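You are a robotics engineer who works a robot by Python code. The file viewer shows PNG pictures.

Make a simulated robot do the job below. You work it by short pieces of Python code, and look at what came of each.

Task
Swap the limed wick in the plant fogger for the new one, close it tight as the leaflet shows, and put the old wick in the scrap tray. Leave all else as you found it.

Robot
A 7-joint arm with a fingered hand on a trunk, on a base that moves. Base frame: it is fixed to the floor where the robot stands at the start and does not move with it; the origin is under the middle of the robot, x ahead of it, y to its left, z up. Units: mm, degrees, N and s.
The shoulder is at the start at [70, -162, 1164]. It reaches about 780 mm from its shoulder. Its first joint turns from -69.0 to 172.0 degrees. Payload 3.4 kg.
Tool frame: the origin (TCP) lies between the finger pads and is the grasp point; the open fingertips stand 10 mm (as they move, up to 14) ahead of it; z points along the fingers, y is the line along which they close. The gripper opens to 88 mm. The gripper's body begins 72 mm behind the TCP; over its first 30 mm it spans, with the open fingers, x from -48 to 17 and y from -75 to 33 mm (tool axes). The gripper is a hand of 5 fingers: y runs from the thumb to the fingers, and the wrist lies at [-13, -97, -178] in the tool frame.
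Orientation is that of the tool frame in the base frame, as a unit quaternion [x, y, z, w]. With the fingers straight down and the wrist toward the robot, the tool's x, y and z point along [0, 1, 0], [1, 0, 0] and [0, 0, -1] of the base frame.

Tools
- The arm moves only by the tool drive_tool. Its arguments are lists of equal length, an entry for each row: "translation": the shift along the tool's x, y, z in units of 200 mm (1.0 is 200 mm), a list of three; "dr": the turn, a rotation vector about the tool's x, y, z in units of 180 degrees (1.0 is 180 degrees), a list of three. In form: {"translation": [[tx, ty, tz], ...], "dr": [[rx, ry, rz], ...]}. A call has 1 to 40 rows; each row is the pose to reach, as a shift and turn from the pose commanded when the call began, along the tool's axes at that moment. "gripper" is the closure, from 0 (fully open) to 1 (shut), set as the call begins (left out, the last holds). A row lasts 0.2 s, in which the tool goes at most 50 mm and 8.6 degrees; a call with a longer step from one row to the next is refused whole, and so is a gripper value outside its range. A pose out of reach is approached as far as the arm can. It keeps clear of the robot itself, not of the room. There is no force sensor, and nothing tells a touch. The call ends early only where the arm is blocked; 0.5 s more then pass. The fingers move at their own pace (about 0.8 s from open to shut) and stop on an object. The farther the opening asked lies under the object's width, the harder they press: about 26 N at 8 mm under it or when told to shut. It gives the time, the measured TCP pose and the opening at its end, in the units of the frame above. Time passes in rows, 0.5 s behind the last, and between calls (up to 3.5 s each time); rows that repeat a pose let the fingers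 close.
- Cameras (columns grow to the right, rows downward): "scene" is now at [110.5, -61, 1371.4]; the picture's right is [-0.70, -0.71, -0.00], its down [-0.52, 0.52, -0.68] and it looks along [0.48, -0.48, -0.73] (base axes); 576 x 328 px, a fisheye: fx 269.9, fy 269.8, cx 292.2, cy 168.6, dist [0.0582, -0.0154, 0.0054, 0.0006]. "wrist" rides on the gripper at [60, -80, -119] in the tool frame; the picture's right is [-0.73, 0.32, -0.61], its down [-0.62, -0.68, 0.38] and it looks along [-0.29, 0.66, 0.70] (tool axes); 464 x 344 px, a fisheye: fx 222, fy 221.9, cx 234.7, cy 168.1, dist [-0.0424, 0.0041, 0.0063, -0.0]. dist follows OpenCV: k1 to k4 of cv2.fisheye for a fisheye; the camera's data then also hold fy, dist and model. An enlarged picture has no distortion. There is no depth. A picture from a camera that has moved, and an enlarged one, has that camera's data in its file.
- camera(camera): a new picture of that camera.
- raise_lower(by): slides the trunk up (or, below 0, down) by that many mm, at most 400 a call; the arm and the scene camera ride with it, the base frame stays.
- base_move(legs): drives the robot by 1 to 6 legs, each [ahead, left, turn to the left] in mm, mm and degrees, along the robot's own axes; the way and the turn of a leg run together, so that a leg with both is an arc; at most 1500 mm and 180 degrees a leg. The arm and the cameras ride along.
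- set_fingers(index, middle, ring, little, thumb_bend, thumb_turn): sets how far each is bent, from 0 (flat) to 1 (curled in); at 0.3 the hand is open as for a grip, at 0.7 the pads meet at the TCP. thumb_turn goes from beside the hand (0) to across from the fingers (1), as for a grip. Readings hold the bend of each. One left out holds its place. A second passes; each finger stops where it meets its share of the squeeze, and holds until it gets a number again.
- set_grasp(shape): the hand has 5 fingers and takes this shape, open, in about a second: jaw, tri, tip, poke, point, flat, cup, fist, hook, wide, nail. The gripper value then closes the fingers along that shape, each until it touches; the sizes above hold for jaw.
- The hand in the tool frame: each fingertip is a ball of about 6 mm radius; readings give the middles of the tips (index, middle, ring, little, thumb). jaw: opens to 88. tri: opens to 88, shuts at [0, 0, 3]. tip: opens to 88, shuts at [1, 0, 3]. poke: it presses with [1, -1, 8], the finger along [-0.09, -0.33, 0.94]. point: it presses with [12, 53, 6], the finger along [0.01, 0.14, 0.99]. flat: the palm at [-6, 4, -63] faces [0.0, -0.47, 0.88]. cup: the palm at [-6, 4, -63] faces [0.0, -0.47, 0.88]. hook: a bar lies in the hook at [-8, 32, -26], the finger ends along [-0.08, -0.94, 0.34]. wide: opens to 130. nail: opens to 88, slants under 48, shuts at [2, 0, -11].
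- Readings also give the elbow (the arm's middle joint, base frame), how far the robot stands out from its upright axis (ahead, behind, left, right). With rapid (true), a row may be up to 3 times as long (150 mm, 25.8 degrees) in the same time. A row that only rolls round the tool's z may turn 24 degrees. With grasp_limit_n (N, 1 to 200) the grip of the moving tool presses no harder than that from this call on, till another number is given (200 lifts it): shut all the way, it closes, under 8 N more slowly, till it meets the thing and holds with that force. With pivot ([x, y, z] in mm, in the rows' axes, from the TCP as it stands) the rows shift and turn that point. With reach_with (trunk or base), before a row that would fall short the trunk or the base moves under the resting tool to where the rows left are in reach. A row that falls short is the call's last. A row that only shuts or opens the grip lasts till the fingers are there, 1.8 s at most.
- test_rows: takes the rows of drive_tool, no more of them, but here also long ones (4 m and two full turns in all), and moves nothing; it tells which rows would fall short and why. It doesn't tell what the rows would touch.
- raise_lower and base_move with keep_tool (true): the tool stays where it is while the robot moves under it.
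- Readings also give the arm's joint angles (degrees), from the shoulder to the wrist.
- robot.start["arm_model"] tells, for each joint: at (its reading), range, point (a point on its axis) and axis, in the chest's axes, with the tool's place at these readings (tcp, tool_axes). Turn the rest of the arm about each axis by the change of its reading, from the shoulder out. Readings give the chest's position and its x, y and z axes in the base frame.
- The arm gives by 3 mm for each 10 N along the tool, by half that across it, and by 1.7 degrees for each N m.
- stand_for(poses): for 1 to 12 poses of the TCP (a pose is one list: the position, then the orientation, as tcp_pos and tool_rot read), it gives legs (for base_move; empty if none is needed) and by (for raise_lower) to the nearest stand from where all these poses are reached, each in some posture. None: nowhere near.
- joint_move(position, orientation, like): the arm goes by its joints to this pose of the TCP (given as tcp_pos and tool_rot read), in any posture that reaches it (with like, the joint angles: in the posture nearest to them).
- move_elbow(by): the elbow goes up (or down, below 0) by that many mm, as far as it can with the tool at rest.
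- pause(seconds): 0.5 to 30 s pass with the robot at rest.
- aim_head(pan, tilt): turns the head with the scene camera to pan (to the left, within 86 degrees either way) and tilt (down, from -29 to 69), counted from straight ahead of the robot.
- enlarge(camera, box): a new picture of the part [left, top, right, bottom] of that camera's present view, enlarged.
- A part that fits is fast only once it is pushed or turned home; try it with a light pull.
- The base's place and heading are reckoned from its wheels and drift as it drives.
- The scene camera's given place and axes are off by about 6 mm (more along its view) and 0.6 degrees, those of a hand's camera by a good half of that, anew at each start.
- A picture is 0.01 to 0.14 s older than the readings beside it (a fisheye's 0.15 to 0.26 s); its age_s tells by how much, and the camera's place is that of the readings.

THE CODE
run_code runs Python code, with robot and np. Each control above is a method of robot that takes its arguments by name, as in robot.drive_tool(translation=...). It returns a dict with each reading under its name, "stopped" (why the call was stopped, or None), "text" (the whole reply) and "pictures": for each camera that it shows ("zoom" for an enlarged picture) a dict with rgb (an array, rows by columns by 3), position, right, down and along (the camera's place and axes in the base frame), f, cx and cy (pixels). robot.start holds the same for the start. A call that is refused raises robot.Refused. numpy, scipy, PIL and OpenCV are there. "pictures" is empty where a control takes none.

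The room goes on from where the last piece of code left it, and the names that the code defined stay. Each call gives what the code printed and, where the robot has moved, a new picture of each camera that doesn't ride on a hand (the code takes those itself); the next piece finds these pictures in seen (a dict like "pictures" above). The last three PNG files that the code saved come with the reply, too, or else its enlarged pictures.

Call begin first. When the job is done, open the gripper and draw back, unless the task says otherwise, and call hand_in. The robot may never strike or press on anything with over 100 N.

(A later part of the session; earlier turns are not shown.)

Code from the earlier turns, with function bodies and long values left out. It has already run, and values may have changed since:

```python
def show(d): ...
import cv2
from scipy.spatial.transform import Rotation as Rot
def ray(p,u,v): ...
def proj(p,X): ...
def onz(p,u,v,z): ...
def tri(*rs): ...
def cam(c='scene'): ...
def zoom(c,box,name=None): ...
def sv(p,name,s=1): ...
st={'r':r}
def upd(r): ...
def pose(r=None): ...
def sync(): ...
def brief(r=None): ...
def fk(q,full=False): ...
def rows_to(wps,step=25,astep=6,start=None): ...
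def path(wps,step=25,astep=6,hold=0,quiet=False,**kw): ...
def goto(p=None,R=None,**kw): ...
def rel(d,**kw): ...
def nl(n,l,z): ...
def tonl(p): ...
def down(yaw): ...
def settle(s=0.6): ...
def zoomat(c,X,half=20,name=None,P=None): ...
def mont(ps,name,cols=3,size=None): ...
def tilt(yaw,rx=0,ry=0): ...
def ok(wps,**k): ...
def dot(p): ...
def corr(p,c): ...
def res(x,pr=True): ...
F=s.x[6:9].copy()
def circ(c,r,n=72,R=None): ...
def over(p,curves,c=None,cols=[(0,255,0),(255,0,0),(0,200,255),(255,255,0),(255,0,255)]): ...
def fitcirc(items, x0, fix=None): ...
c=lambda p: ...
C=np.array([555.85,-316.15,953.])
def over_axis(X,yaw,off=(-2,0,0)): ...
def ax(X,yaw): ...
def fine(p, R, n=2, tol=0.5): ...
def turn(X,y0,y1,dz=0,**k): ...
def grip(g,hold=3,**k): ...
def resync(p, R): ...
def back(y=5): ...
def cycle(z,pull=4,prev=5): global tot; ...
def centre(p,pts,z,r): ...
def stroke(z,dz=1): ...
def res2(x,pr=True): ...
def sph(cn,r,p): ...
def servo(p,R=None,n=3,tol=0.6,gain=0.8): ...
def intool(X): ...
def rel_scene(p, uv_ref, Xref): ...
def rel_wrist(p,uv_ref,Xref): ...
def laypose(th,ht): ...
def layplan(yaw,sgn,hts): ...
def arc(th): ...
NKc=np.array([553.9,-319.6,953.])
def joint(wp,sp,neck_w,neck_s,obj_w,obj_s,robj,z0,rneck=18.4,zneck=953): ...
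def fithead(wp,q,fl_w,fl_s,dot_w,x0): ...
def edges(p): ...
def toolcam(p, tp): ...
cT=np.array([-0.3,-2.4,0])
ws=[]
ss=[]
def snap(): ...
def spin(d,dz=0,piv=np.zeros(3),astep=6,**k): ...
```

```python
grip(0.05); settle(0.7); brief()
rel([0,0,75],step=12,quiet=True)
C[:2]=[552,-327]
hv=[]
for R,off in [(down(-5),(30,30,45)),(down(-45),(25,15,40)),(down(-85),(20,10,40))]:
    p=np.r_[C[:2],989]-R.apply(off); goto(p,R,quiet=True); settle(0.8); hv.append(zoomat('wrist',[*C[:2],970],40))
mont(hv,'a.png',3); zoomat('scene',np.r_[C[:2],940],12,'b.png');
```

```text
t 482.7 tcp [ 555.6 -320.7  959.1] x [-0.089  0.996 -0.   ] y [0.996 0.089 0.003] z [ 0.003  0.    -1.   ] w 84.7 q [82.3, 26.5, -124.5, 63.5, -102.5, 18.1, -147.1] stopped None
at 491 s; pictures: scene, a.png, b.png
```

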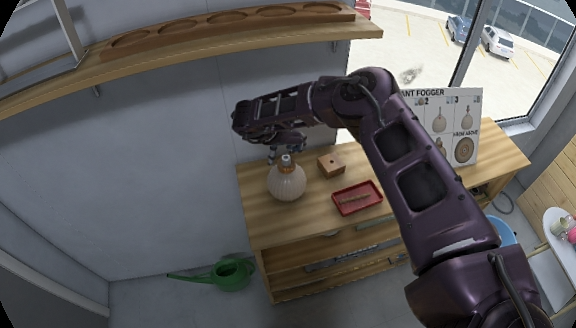

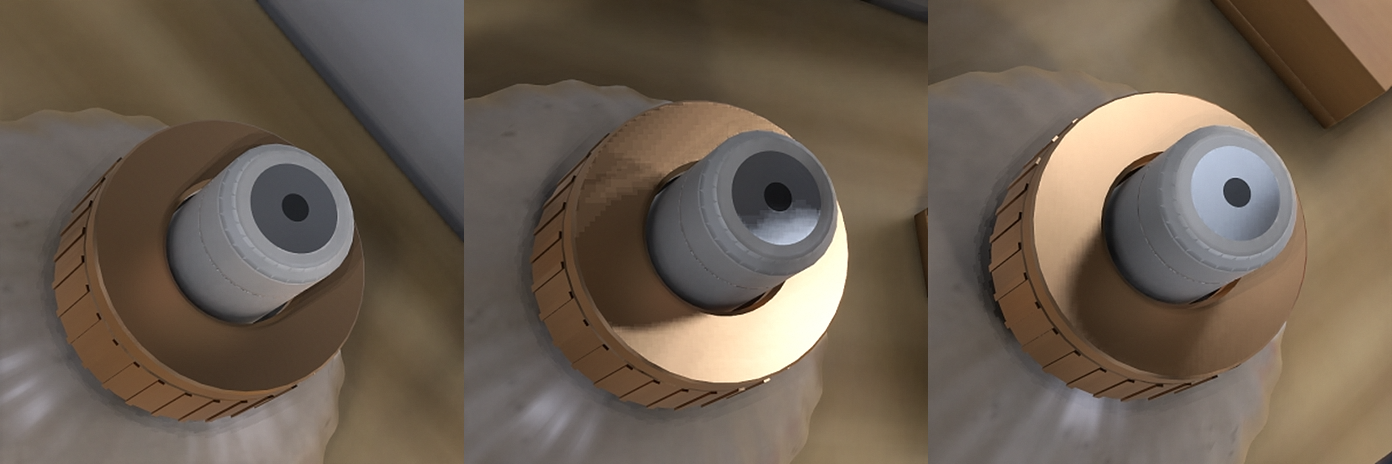

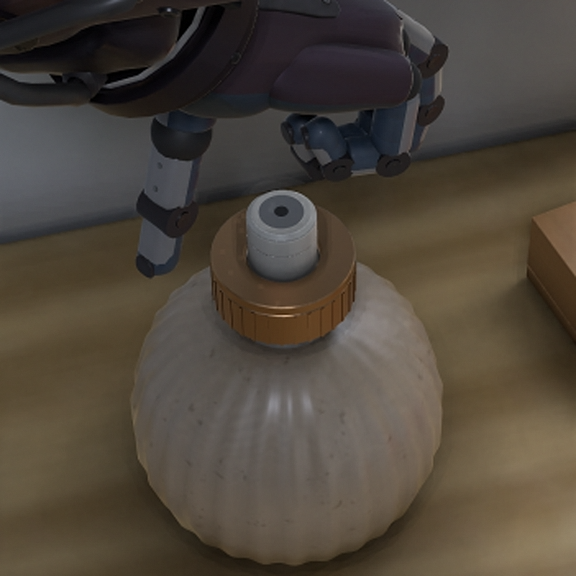

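```python
uv=[(295,207.5),(777.7-464,196.7),(1236.5-928,192)]
H2,e=tri(*[ray(c(p),*u) for p,u in zip(hv,uv)]); print('head top',H2,e)
col_it=[(c(hv[0]),[(92,235),(215,121),(364,262),(245,389),(135,345)]),(c(hv[1]),[(574-464,225),(690-464,103),(848-464,255),(725-464,382),(620-464,340)]),(c(hv[2]),[(1035-928,220),(1160-928,93),(1306-928,245),(1185-928,378),(1075-928,330)])]
x,e=fitcirc(col_it,[*H2[:2],966,25.2]); print(x,e)
x,e=fitcirc(col_it,[*H2[:2],966,25.2],fix={3:25.2}); print(x,e)
for it in col_it: print(fitcirc([it],x,fix={2:x[2]})[0])
C[:2]=(x[:2]+H2[:2])/2; print(C, 'moved from start',C[:2]-F[:2])
R5=down(3)
path([(np.r_[C[:2],1030],down(-45)),(np.r_[C[:2],1030],R5)],quiet=True); servo(np.r_[C[:2],1030],R5,n=1)
rel([0,0,-71],step=12,quiet=True); servo(np.r_[C[:2],959]-R5.apply([0,-1,0]),R5)
g0=zoom('wrist',[160,155,270,265],'a.png')
```

```text
head top [ 549.593 -329.255  988.222] [0.4, 0.9, 0.6]
[ 549.348 -329.368  966.4     25.495] [ 1.   -0.18 -0.02 -0.27  1.03 -0.83  0.42  0.96 -1.04 -1.03 -0.02 -0.55
 -0.5   0.5   0.54]
[ 549.206 -329.085  966.854   25.2  ] [ 1.13 -0.15  0.31  0.15  1.31 -0.63  0.7   1.22 -0.85 -0.86  0.36 -0.12
 -0.43  0.56  0.76]
[ 548.702 -328.786  966.854   25.621]
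[ 549.812 -330.152  966.854   25.4  ]
[ 549.313 -328.498  966.854   25.284]
[ 549.399 -329.17   956.   ] moved from start [ -6.37  -13.153]
t 496.4 tcp [ 550.1 -329.1 1029.1] x [-0.048  0.999 -0.   ] y [0.999 0.048 0.003] z [ 0.003  0.    -1.   ] w 81.5 q [95.2, 32.1, -126.6, 76.4, -102.4, 25.0, -141.6] stopped None
t 501.7 tcp [ 550.2 -329.4  958. ] x [-0.048  0.999  0.003] y [0.999 0.048 0.003] z [ 0.003  0.003 -1.   ] w 81.5 q [84.9, 28.2, -126.3, 67.0, -106.8, 18.9, -140.0] stopped None
at 502 s; pictures: scene, a.png
```

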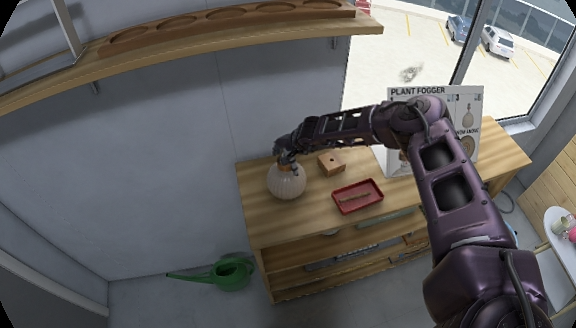

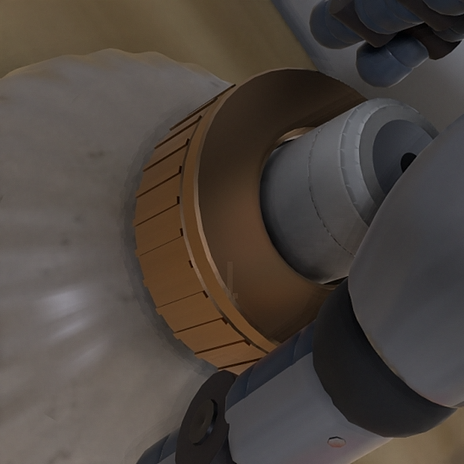

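```python
tq=toolcam(g0,pose()); print(fitcirc([(tq,[(198,200),(215,118),(285,68),(220,280),(270,335)])],[0,0,-8,25.3],fix={3:25.3})); print(onz(tq,409,164,-30.2))
ws=[];ss=[]
def snap():
    ws.append(zoom('wrist',[160,155,270,265])); ss.append(zoomat('scene',np.array([549.4,-329.2,935]),12))
grip(1.0,hold=2,grasp_limit_n=15); settle(0.7); brief(); print(st['r']['fingertips']); snap()
cT=np.array([0,-1,0.])
spin(-15,-0.3,cT,astep=4,quiet=True); settle(0.7); brief(); print(st['r']['fingertips']); snap()
spin(-15,-0.3,cT,astep=4,quiet=True); settle(0.7); brief(); print(st['r']['fingertips']); snap()
mont(ws,'a.png',3); mont(ss,'b.png',3,size=460)
```

```text
(array([ 0.315, -0.362, -9.044, 25.3  ]), array([ 0.02, -0.23,  0.1 ,  0.31, -0.21]))
[  1.012   0.427 -30.2  ]
t 505.0 tcp [ 550.3 -329.8  957.7] x [-0.048  0.999  0.003] y [0.999 0.048 0.003] z [ 0.003  0.003 -1.   ] w 42.2 q [84.9, 28.2, -126.3, 67.0, -106.8, 18.9, -140.0] stopped None
[[8.1, 25.3, 2.8], [-7.4, 27.6, 2.9], [-21.5, -6.3, -53.0], [-29.5, -7.1, -57.5], [0.0, -29.5, 3.9]]
t 506.7 tcp [ 549.6 -330.1  956.9] x [0.207 0.978 0.002] y [ 0.978 -0.207  0.001] z [ 0.002  0.001 -1.   ] w 41.6 q [82.4, 28.8, -120.0, 70.5, -127.1, 31.5, -112.4] stopped None
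[[7.8, 25.7, 4.0], [-6.7, 26.3, 3.5], [-21.3, -4.0, -54.7], [-30.6, -4.4, -59.1], [0.0, -29.5, 3.9]]
t 508.7 tcp [ 550.6 -331.5  957.7] x [0.459 0.888 0.006] y [ 0.888 -0.459  0.006] z [ 0.008  0.002 -1.   ] w 40.5 q [80.6, 27.0, -116.4, 71.6, -133.8, 44.5, -95.4] stopped None
[[7.8, 25.7, 4.0], [-7.3, 26.0, 2.4], [-21.3, -4.0, -54.7], [-30.6, -4.4, -59.1], [1.0, -30.4, 1.9]]
at 509 s; pictures: scene, a.png, b.png
```

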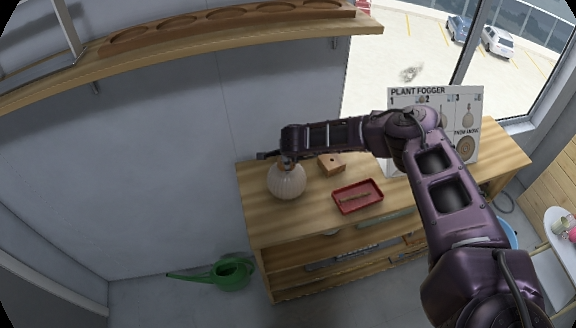

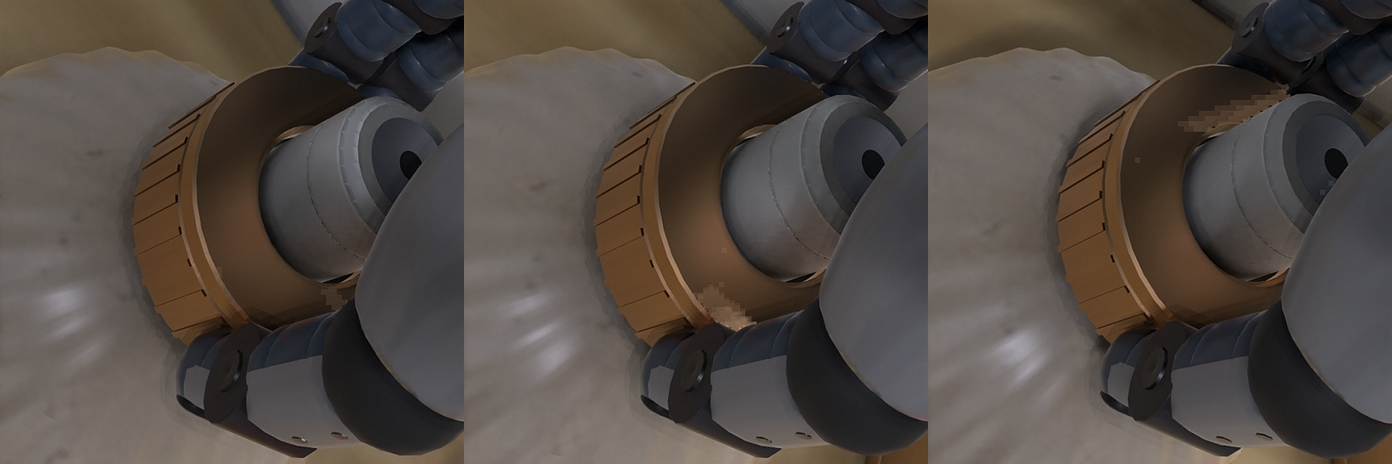

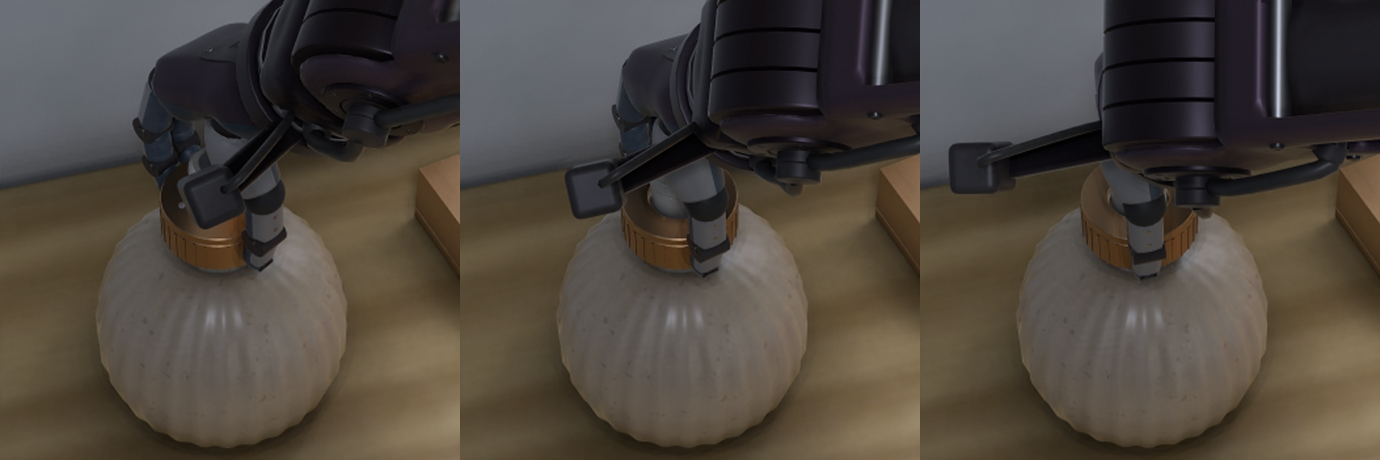

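```python
spin(-58,-0.5,cT,quiet=True); settle(0.5); brief(); print(st['r']['fingertips'])
done=88
def cw(z,force=15,ang=88,snapit=True):
    global done
    grip(0.12)
    cur=np.degrees(np.arctan2(*st['cR'].apply([0,1,0])[[1,0]])); spin(3-cur,0,cT,quiet=True)
    servo(np.r_[C[:2],z]-R5.apply(cT),R5,n=2,tol=0.9)
    grip(1.0,hold=2,grasp_limit_n=force); settle(0.6); print(st['r']['fingertips'])
    if snapit: snap()
    spin(-ang,-0.7,cT,quiet=True); settle(0.6); brief(); done+=ang
    if snapit: snap()
ws=[];ss=[]; snap(); 
cw(957); cw(956.5)
mont(ws,'a.png',3); mont(ss,'b.png',3,size=460); print(done)
```

```text
t 511.6 tcp [ 549.6 -329.9  957.5] x [0.996 0.088 0.006] y [ 0.088 -0.996  0.   ] z [ 0.006  0.    -1.   ] w 40.5 q [76.2, 8.0, -111.7, 44.6, -119.8, 77.1, -62.7] stopped None
[[6.5, 26.4, 4.1], [-7.3, 26.0, 2.4], [-21.3, -4.0, -54.7], [-30.6, -4.4, -59.1], [-0.2, -30.5, 1.6]]
t 517.4 tcp [ 550.7 -329.3  956.5] x [-0.054  0.999 -0.004] y [0.999 0.054 0.004] z [ 0.004 -0.004 -1.   ] w 78.6 q [84.5, 28.7, -125.1, 67.0, -106.9, 19.6, -141.1] stopped None
[[7.4, 26.8, 3.5], [-7.6, 25.5, 3.2], [-21.7, -6.4, -52.7], [-29.5, -7.0, -56.8], [0.1, -29.3, 2.3]]
t 524.4 tcp [ 549.3 -330.3  957. ] x [0.997 0.08  0.002] y [ 0.08  -0.997 -0.002] z [ 0.002  0.002 -1.   ] w 40.5 q [76.2, 7.4, -112.6, 43.3, -118.6, 76.7, -62.9] stopped None
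t 532.2 tcp [ 550.6 -327.3  957.9] x [-0.047  0.999  0.003] y [0.999 0.047 0.003] z [ 0.003  0.003 -1.   ] w 76.1 q [84.3, 28.8, -124.2, 67.2, -107.3, 20.2, -140.9] stopped None
[[8.6, 26.7, 2.9], [-6.7, 27.6, 3.0], [-20.8, -4.0, -53.9], [-30.8, -4.7, -59.7], [0.4, -30.9, 3.3]]
t 539.0 tcp [ 548.8 -330.2  955.9] x [0.996 0.086 0.   ] y [ 0.086 -0.996 -0.002] z [-0.     0.002 -1.   ] w 42.6 q [76.5, 7.3, -113.2, 43.5, -118.1, 76.5, -62.9] stopped None
264
at 539 s; pictures: scene, a.png, b.png
```

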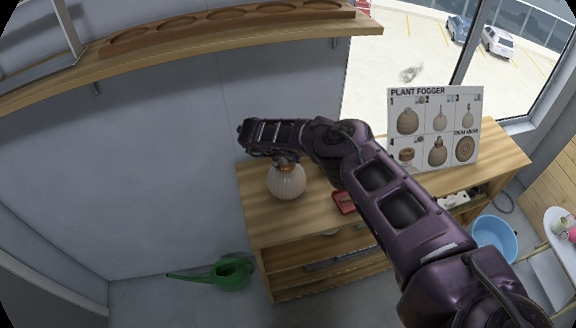

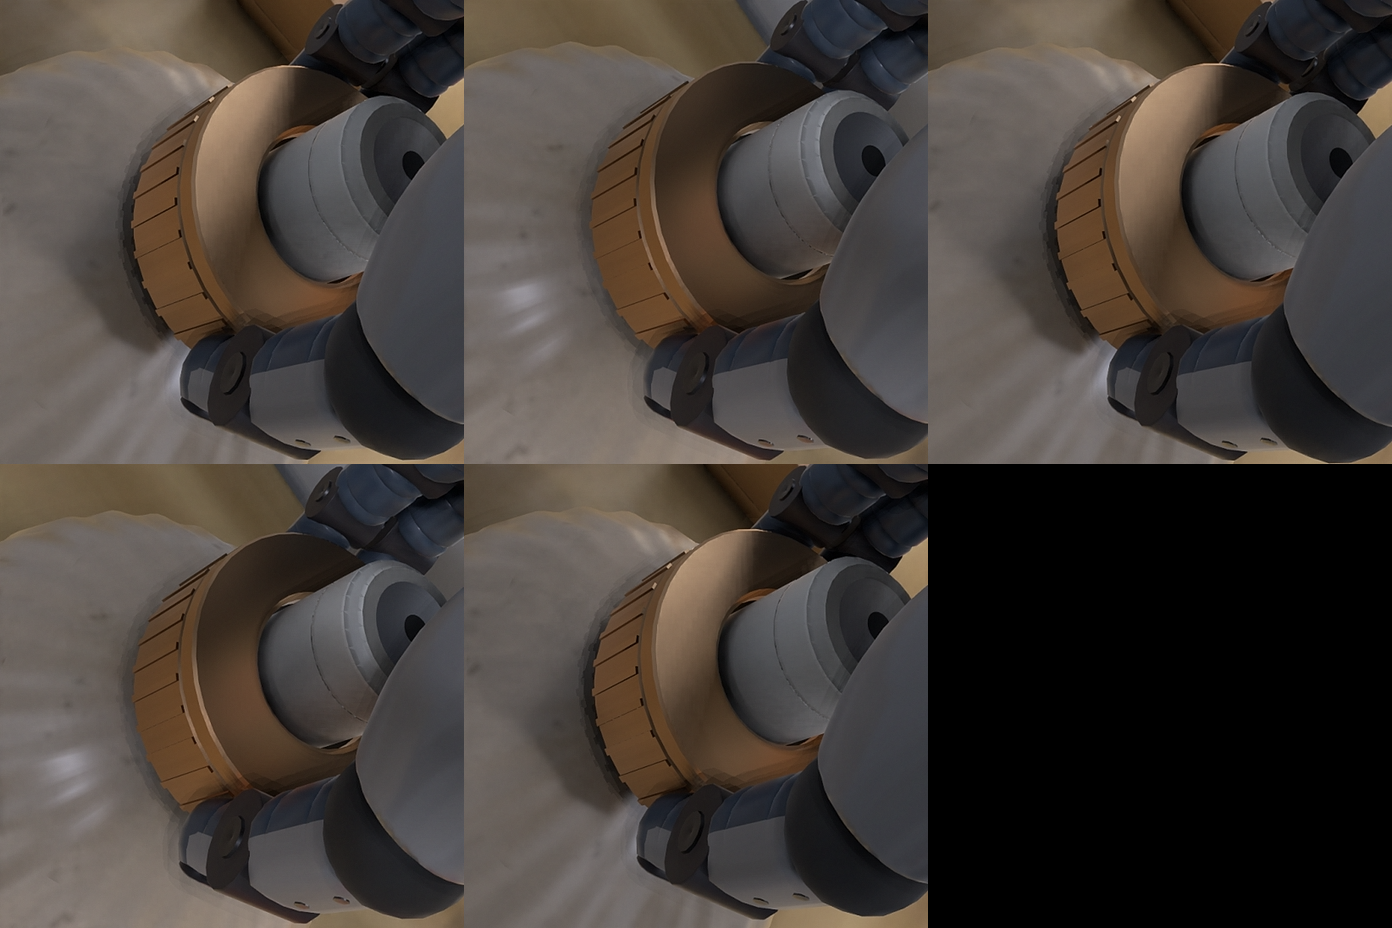

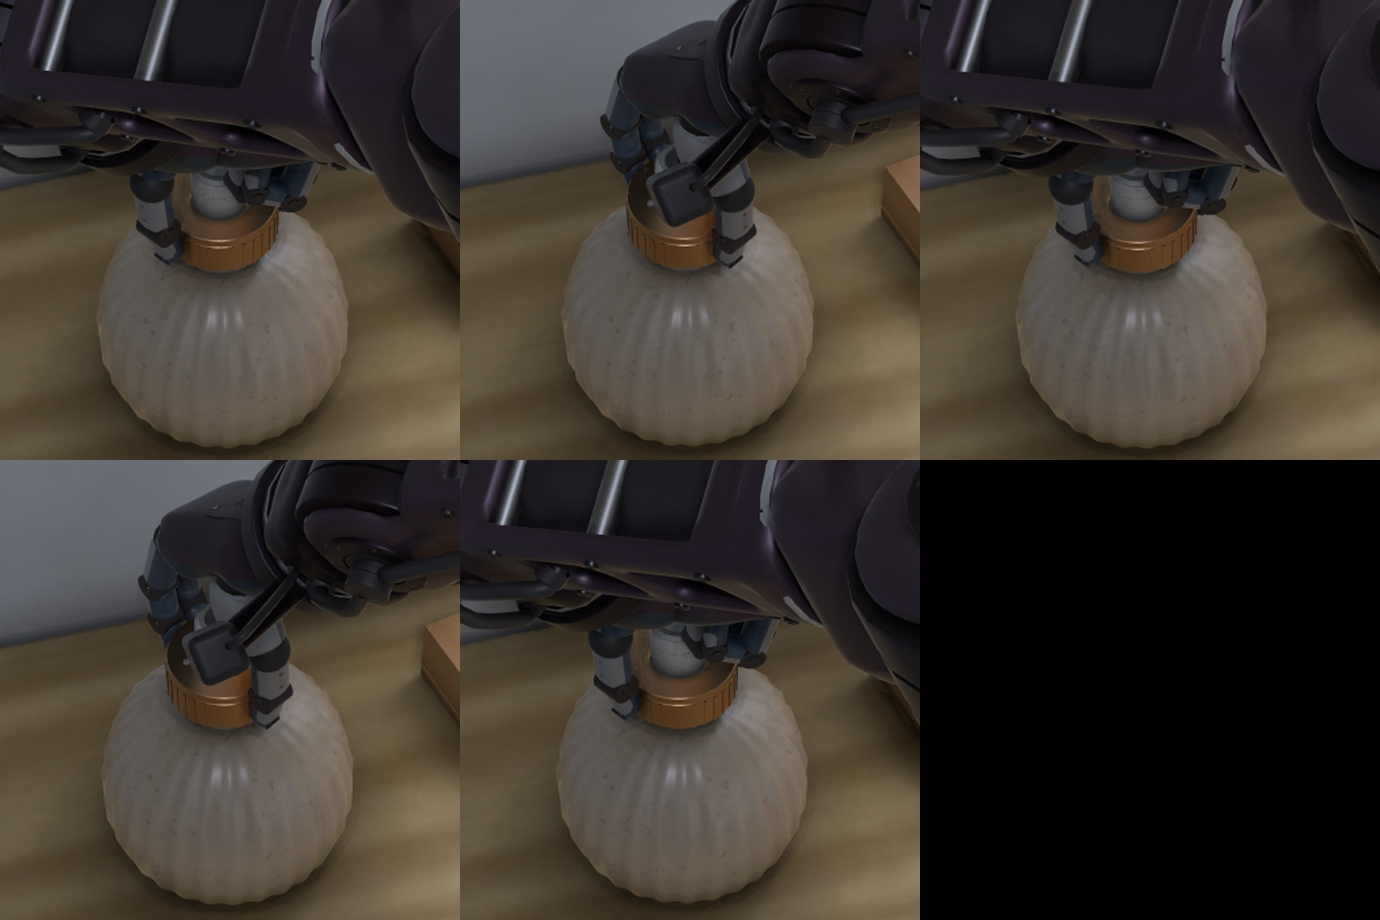

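```python
ws=[];ss=[]
for z in (956,955.5,955): cw(z)
mont(ws[0::2]+ws[1::2],'a.png',3); mont(ss[0::2]+ss[1::2],'b.png',3,size=460); print(done)
```

```text
t 546.8 tcp [ 551.2 -329.4  956.1] x [-0.051  0.999 -0.   ] y [0.999 0.051 0.003] z [ 0.003  0.    -1.   ] w 77.7 q [85.0, 28.5, -126.2, 67.2, -107.0, 18.9, -140.1] stopped None
[[7.7, 27.2, 3.9], [-7.1, 26.7, 3.2], [-20.5, -6.7, -53.3], [-29.7, -7.0, -58.1], [-0.4, -30.2, 3.1]]
t 553.6 tcp [ 547.8 -331.5  955.3] x [0.996 0.084 0.   ] y [ 0.084 -0.996 -0.002] z [-0.     0.002 -1.   ] w 40.8 q [75.4, 7.8, -109.9, 43.6, -121.0, 77.7, -63.5] stopped None
t 561.3 tcp [ 550.8 -329.   956.9] x [-0.048  0.999 -0.003] y [0.999 0.048 0.003] z [ 0.003 -0.003 -1.   ] w 77.5 q [83.3, 28.8, -123.0, 66.5, -107.4, 20.7, -142.1] stopped None
[[8.0, 26.2, 2.8], [-7.7, 27.0, 3.6], [-20.6, -5.1, -53.4], [-31.1, -7.0, -57.9], [-0.7, -30.6, 2.3]]
t 568.4 tcp [ 548.  -330.1  955.6] x [ 0.997  0.082 -0.   ] y [ 0.082 -0.997  0.002] z [ 0.    -0.002 -1.   ] w 41.5 q [76.4, 7.4, -113.0, 43.6, -118.4, 76.7, -62.8] stopped None
t 576.1 tcp [ 550.6 -327.9  956.6] x [-0.048  0.999 -0.003] y [0.999 0.048 0.003] z [ 0.003 -0.003 -1.   ] w 77.0 q [84.8, 28.5, -125.5, 67.6, -108.4, 19.6, -139.2] stopped None
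[[7.6, 27.2, 2.9], [-6.9, 26.7, 3.4], [-21.3, -6.4, -52.6], [-31.3, -5.9, -57.5], [0.6, -29.7, 3.1]]
t 582.8 tcp [ 549.8 -329.   955.7] x [0.997 0.08  0.006] y [ 0.08  -0.997  0.002] z [ 0.006 -0.002 -1.   ] w 41.4 q [76.0, 7.6, -112.0, 44.1, -119.6, 77.0, -62.1] stopped None
528
at 583 s; pictures: scene, a.png, b.png
```

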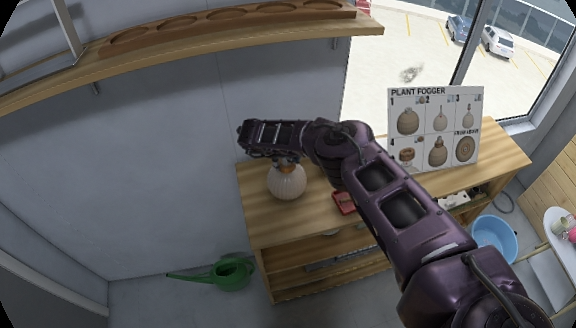

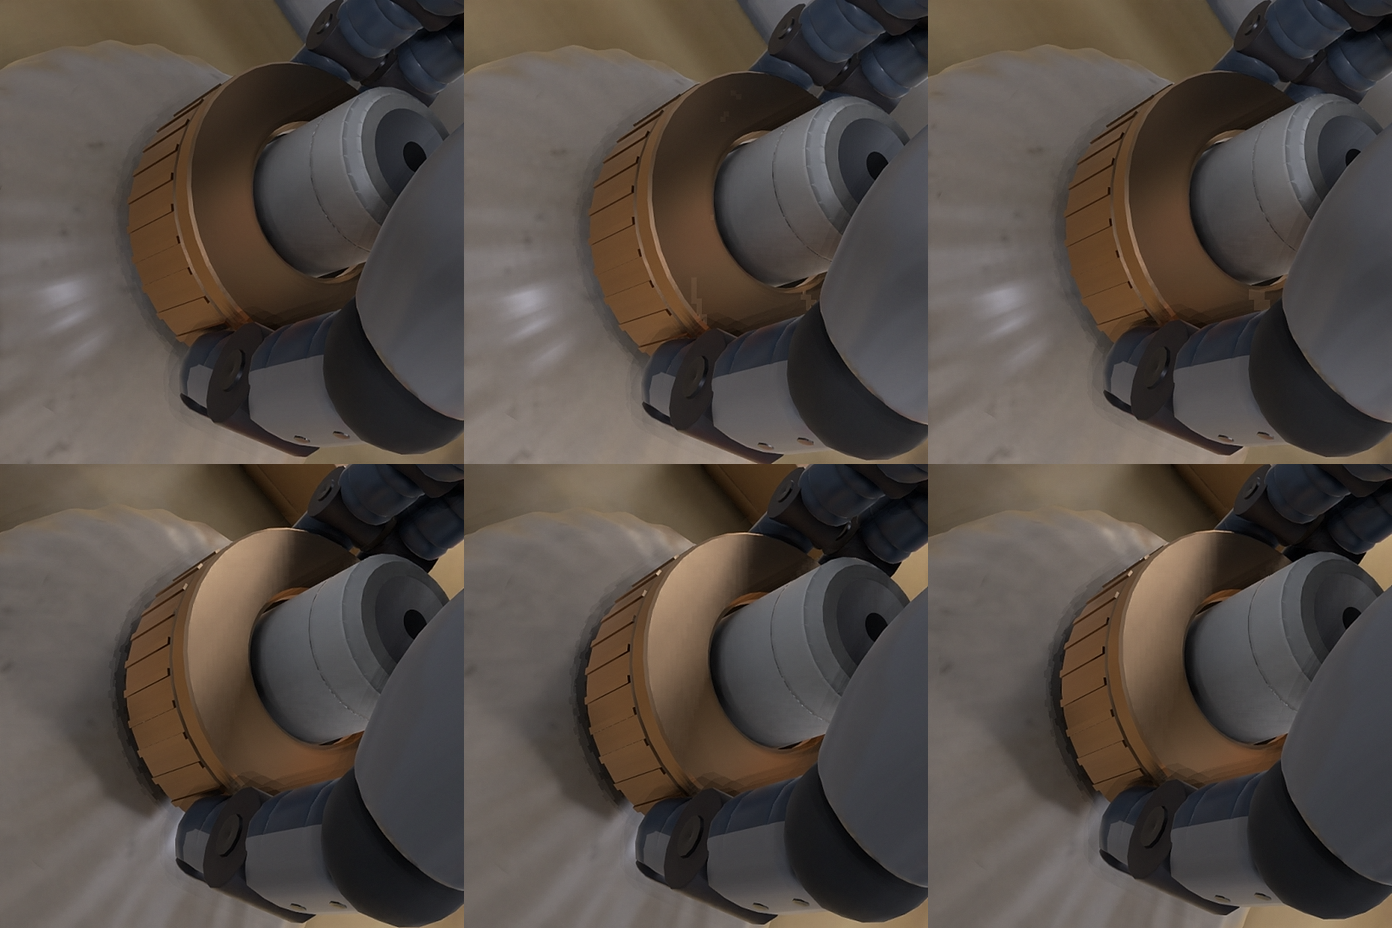

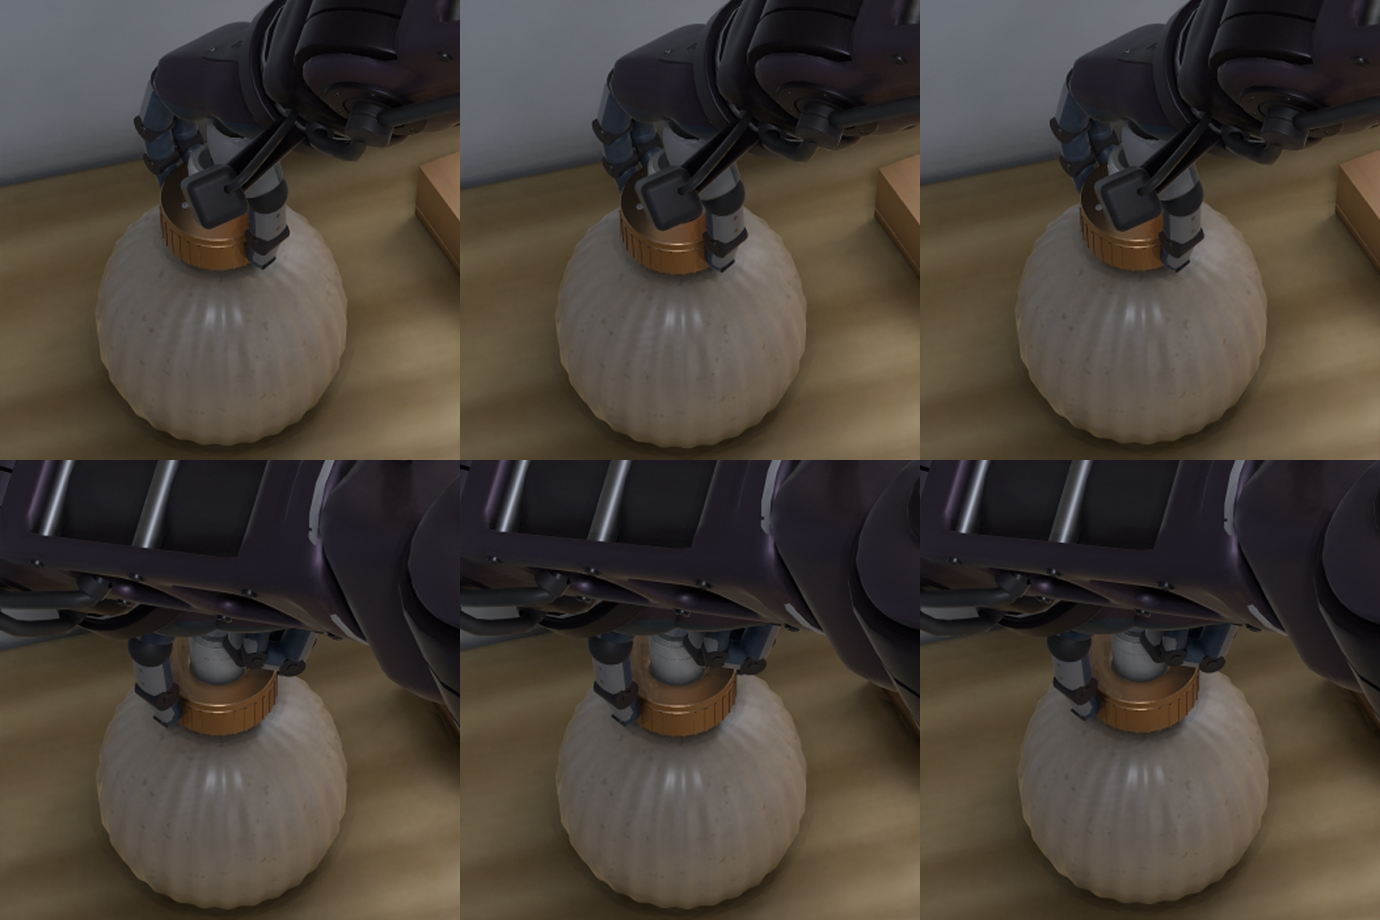

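```python
SB=[274,170,298,194]
def face():
    p=zoom('scene',SB); return p
def hp(p):
    g=cv2.cvtColor(p['rgb'],cv2.COLOR_RGB2GRAY).astype(np.float32); return cv2.GaussianBlur(g,(0,0),1.2)-cv2.GaussianBlur(g,(0,0),5)
def shift(a,b,box=(200,330,370,450)):
    A=hp(a)[box[1]:box[3],box[0]:box[2]]; Bm=hp(b)[box[1]-20:box[3]+20,box[0]-90:box[2]+90]
    m=cv2.matchTemplate(Bm,A,cv2.TM_CCOEFF_NORMED); y,x=np.unravel_index(m.argmax(),m.shape); return int(x-90),int(y-20),round(float(m.max()),2)
def tight(z,steps=8,d=11,force=200,dz=-0.08):
    global done
    grip(0.12)
    cur=np.degrees(np.arctan2(*st['cR'].apply([0,1,0])[[1,0]])); spin(3-cur,0,cT,quiet=True)
    servo(np.r_[C[:2],z]-R5.apply(cT),R5,n=2,tol=0.9)
    grip(1.0,hold=2,grasp_limit_n=force); settle(0.6); print(st['r']['fingertips'])
    f0=face(); ws.append(zoom('wrist',[160,155,270,265])); ss.append(f0)
    for i in range(steps):
        spin(-d,dz,cT,astep=4,quiet=True); settle(0.6); done+=d
        f=face(); sh=shift(f0,f); ws.append(zoom('wrist',[160,155,270,265])); ss.append(f)
        yw=lambda R:np.degrees(np.arctan2(*R.apply([0,1,0])[[1,0]]))
        print(done,sh,'lag',round(yw(pose()[1])-yw(st['cR']),1),pose()[0],st['r']['width'])
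        if abs(sh[0])>9: break
ws=[];ss=[]
tight(954.5)
mont(ws,'a.png',3); mont([ss[0],ss[len(ss)//2],ss[-1]],'b.png',3,size=460)
```

```text
t 590.8 tcp [ 551.3 -328.5  953.3] x [-0.051  0.999 -0.002] y [0.999 0.051 0.004] z [ 0.004 -0.001 -1.   ] w 77.4 q [83.5, 28.6, -124.0, 66.4, -107.2, 19.8, -141.8] stopped None
[[8.2, 26.2, 3.5], [-6.9, 26.3, 2.6], [-20.8, -5.8, -53.2], [-29.4, -5.7, -58.7], [0.6, -30.7, 3.4]]
539 (0, 0, 0.98) lag -0.0 [ 551.4 -328.1  953.2] 36.6
550 (0, 0, 0.97) lag -0.1 [ 551.6 -328.3  953.1] 37.0
561 (0, 0, 0.99) lag 0.0 [ 550.6 -328.2  954.2] 38.3
572 (-1, 0, 0.98) lag 0.0 [ 551.4 -329.4  953.5] 36.7
583 (-1, 0, 0.98) lag -0.2 [ 551.1 -329.5  953.4] 35.7
594 (-1, 0, 0.98) lag -0.1 [ 550.3 -329.8  953.8] 37.7
605 (0, 4, 0.98) lag 0.2 [ 550.6 -329.5  953.7] 35.8
616 (0, 4, 0.98) lag -0.1 [ 550.3 -329.6  953.5] 35.3
at 607 s; pictures: scene, a.png, b.png
```

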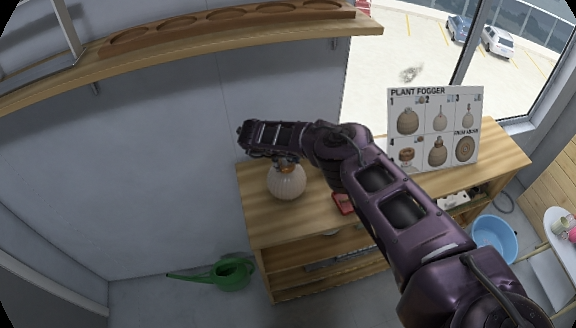

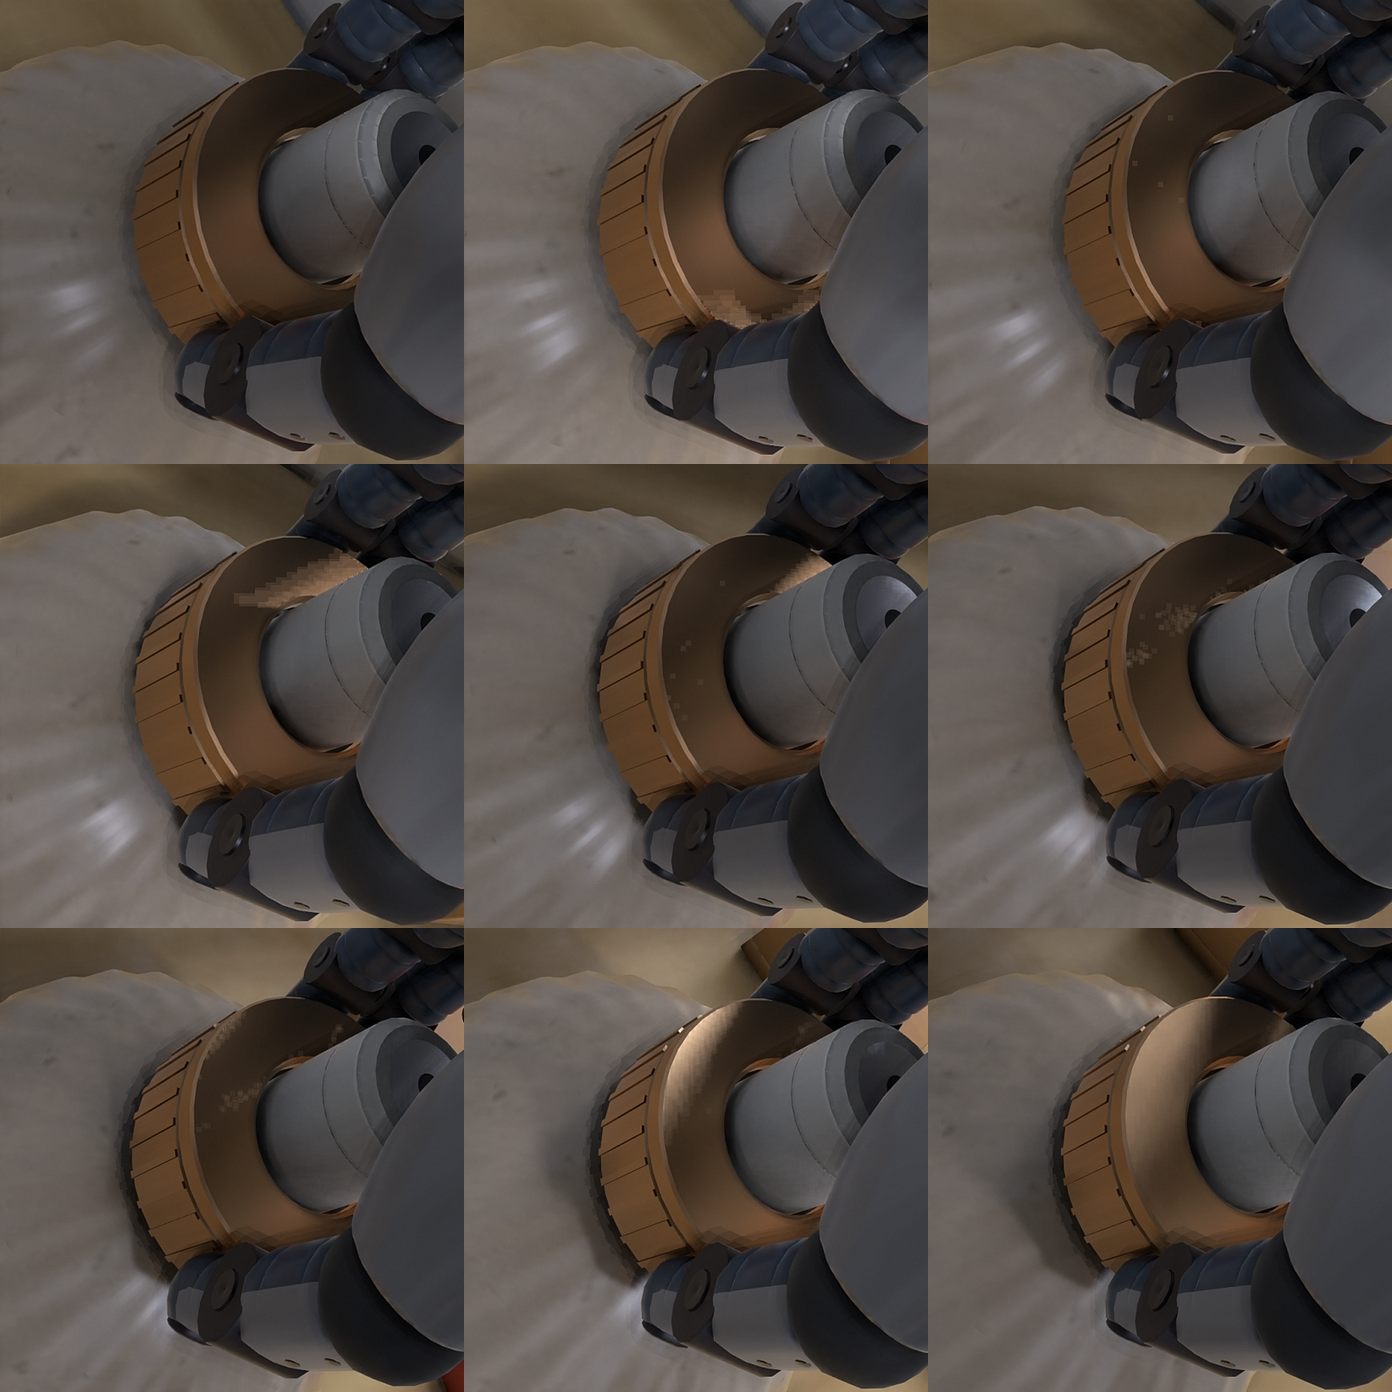

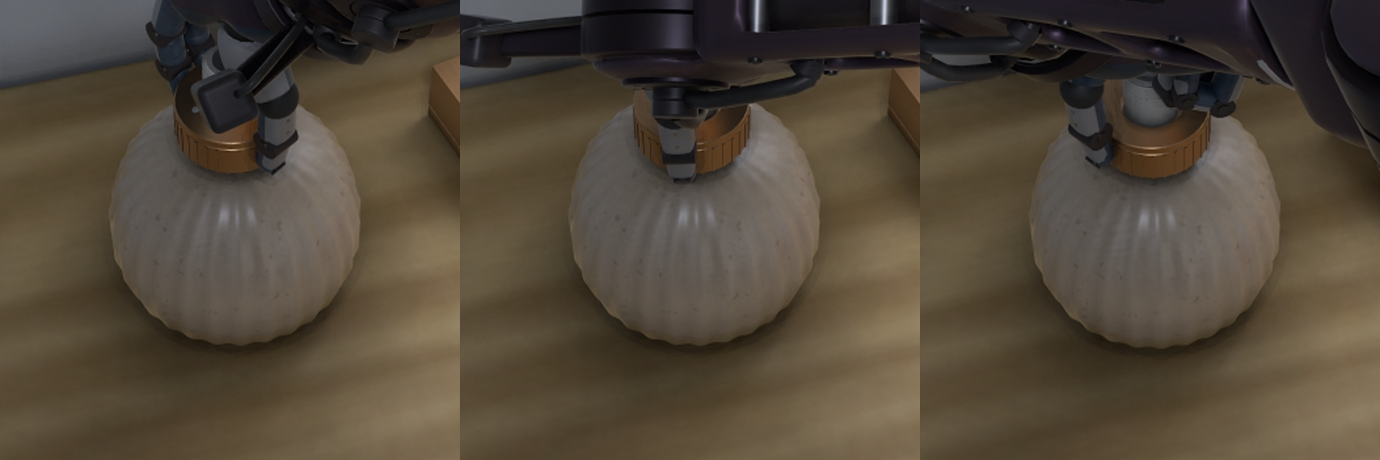

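```python
shift.__defaults__=((215,300,375,395),)
print(shift(ss[0],ss[-1]))
ws=[];ss=[]
tight(954,steps=12,d=7)
mont([w['rgb'][60:360,100:300] for w in ws],'a.png',7); mont([ss[0],ss[len(ss)//2],ss[-1]],'b.png',3,size=460)
```

```text
(0, 5, 0.94)
t 614.8 tcp [ 550.7 -328.7  955.5] x [-0.051  0.999  0.001] y [0.999 0.051 0.001] z [ 0.001  0.001 -1.   ] w 75.2 q [83.4, 28.8, -123.7, 66.4, -107.0, 19.9, -142.0] stopped None
[[6.2, 26.7, 2.5], [-7.6, 26.6, 3.1], [-20.3, -4.7, -53.0], [-31.3, -6.2, -57.6], [0.1, -28.8, 3.6]]
623 (1, 0, 0.94) lag -0.1 [ 550.4 -328.4  955.4] 38.8
630 (1, 0, 0.94) lag -0.0 [ 549.1 -329.9  955.7] 36.4
637 (1, 0, 0.94) lag -0.2 [ 549.1 -330.   955.3] 36.7
644 (1, 0, 0.95) lag 0.1 [ 549.2 -330.2  955.4] 36.7
651 (1, 0, 0.93) lag -0.1 [ 549.3 -330.2  955.2] 36.7
658 (2, 0, 0.92) lag -0.2 [ 549.  -329.9  955.2] 36.4
665 (1, 0, 0.92) lag -0.1 [ 549.2 -330.   955.2] 36.3
672 (2, 0, 0.93) lag -0.1 [ 548.9 -328.8  955. ] 36.1
679 (2, 0, 0.93) lag -0.1 [ 548.6 -328.7  954.9] 36.0
686 (2, 0, 0.92) lag -0.2 [ 548.7 -328.9  954.9] 36.2
693 (2, -1, 0.92) lag -0.0 [ 548.7 -329.   954.7] 36.0
700 (2, 0, 0.92) lag -0.3 [ 549.2 -329.8  954.2] 36.5
at 634 s; pictures: scene, a.png, b.png
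```

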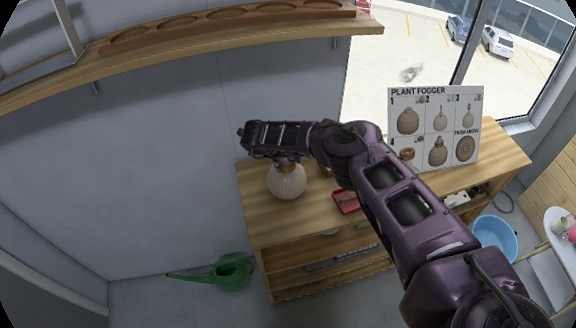

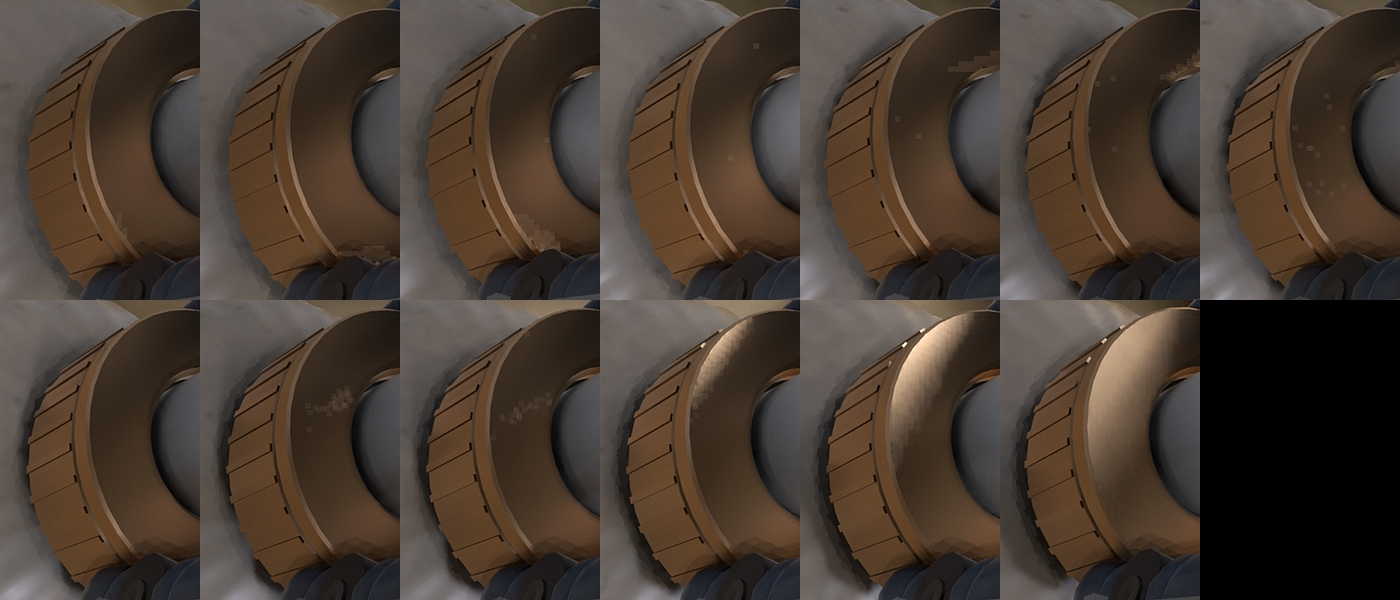

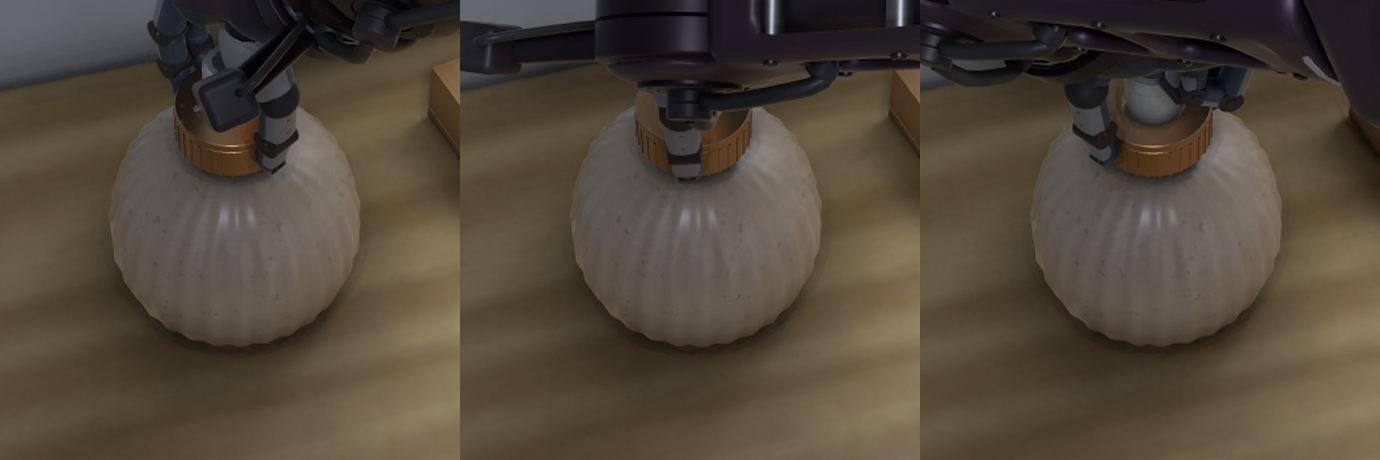

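```python
ws=[];ss=[]
tight(954,steps=12,d=7)
mont([w['rgb'][60:360,100:300] for w in ws],'a.png',7); mont([ss[0],ss[len(ss)//2],ss[-1]],'b.png',3,size=460); sv(ws[-1],'c.png')
```

```text
t 639.8 tcp [ 549.9 -329.6  954.4] x [-0.048  0.999 -0.003] y [0.999 0.048 0.006] z [ 0.006 -0.003 -1.   ] w 77.2 q [84.6, 28.2, -126.1, 66.9, -107.8, 18.9, -139.4] stopped None
[[7.0, 27.5, 3.0], [-8.1, 27.1, 2.8], [-20.8, -4.3, -53.8], [-30.2, -5.5, -58.5], [0.8, -29.2, 3.1]]
707 (0, 0, 0.95) lag 0.1 [ 550.2 -329.2  953.5] 37.4
714 (1, 0, 0.94) lag -0.1 [ 550.3 -329.6  953.5] 37.3
721 (0, 0, 0.96) lag -0.1 [ 550.4 -329.6  953.5] 36.9
728 (1, 0, 0.92) lag 0.1 [ 550.6 -329.7  953.2] 36.4
735 (1, 0, 0.94) lag -0.1 [ 550.7 -329.7  953.4] 36.4
742 (1, 0, 0.93) lag 0.4 [ 551.6 -328.8  953. ] 36.0
749 (-4, 0, 0.8) lag 0.4 [ 551.4 -330.4  954.4] 36.6
756 (-8, 2, 0.62) lag 0.4 [ 551.4 -330.6  954.3] 36.1
763 (11, -1, 0.69) lag 0.5 [ 549.1 -331.5  954.1] 36.2
at 655 s; pictures: scene, a.png, b.png, c.png
```

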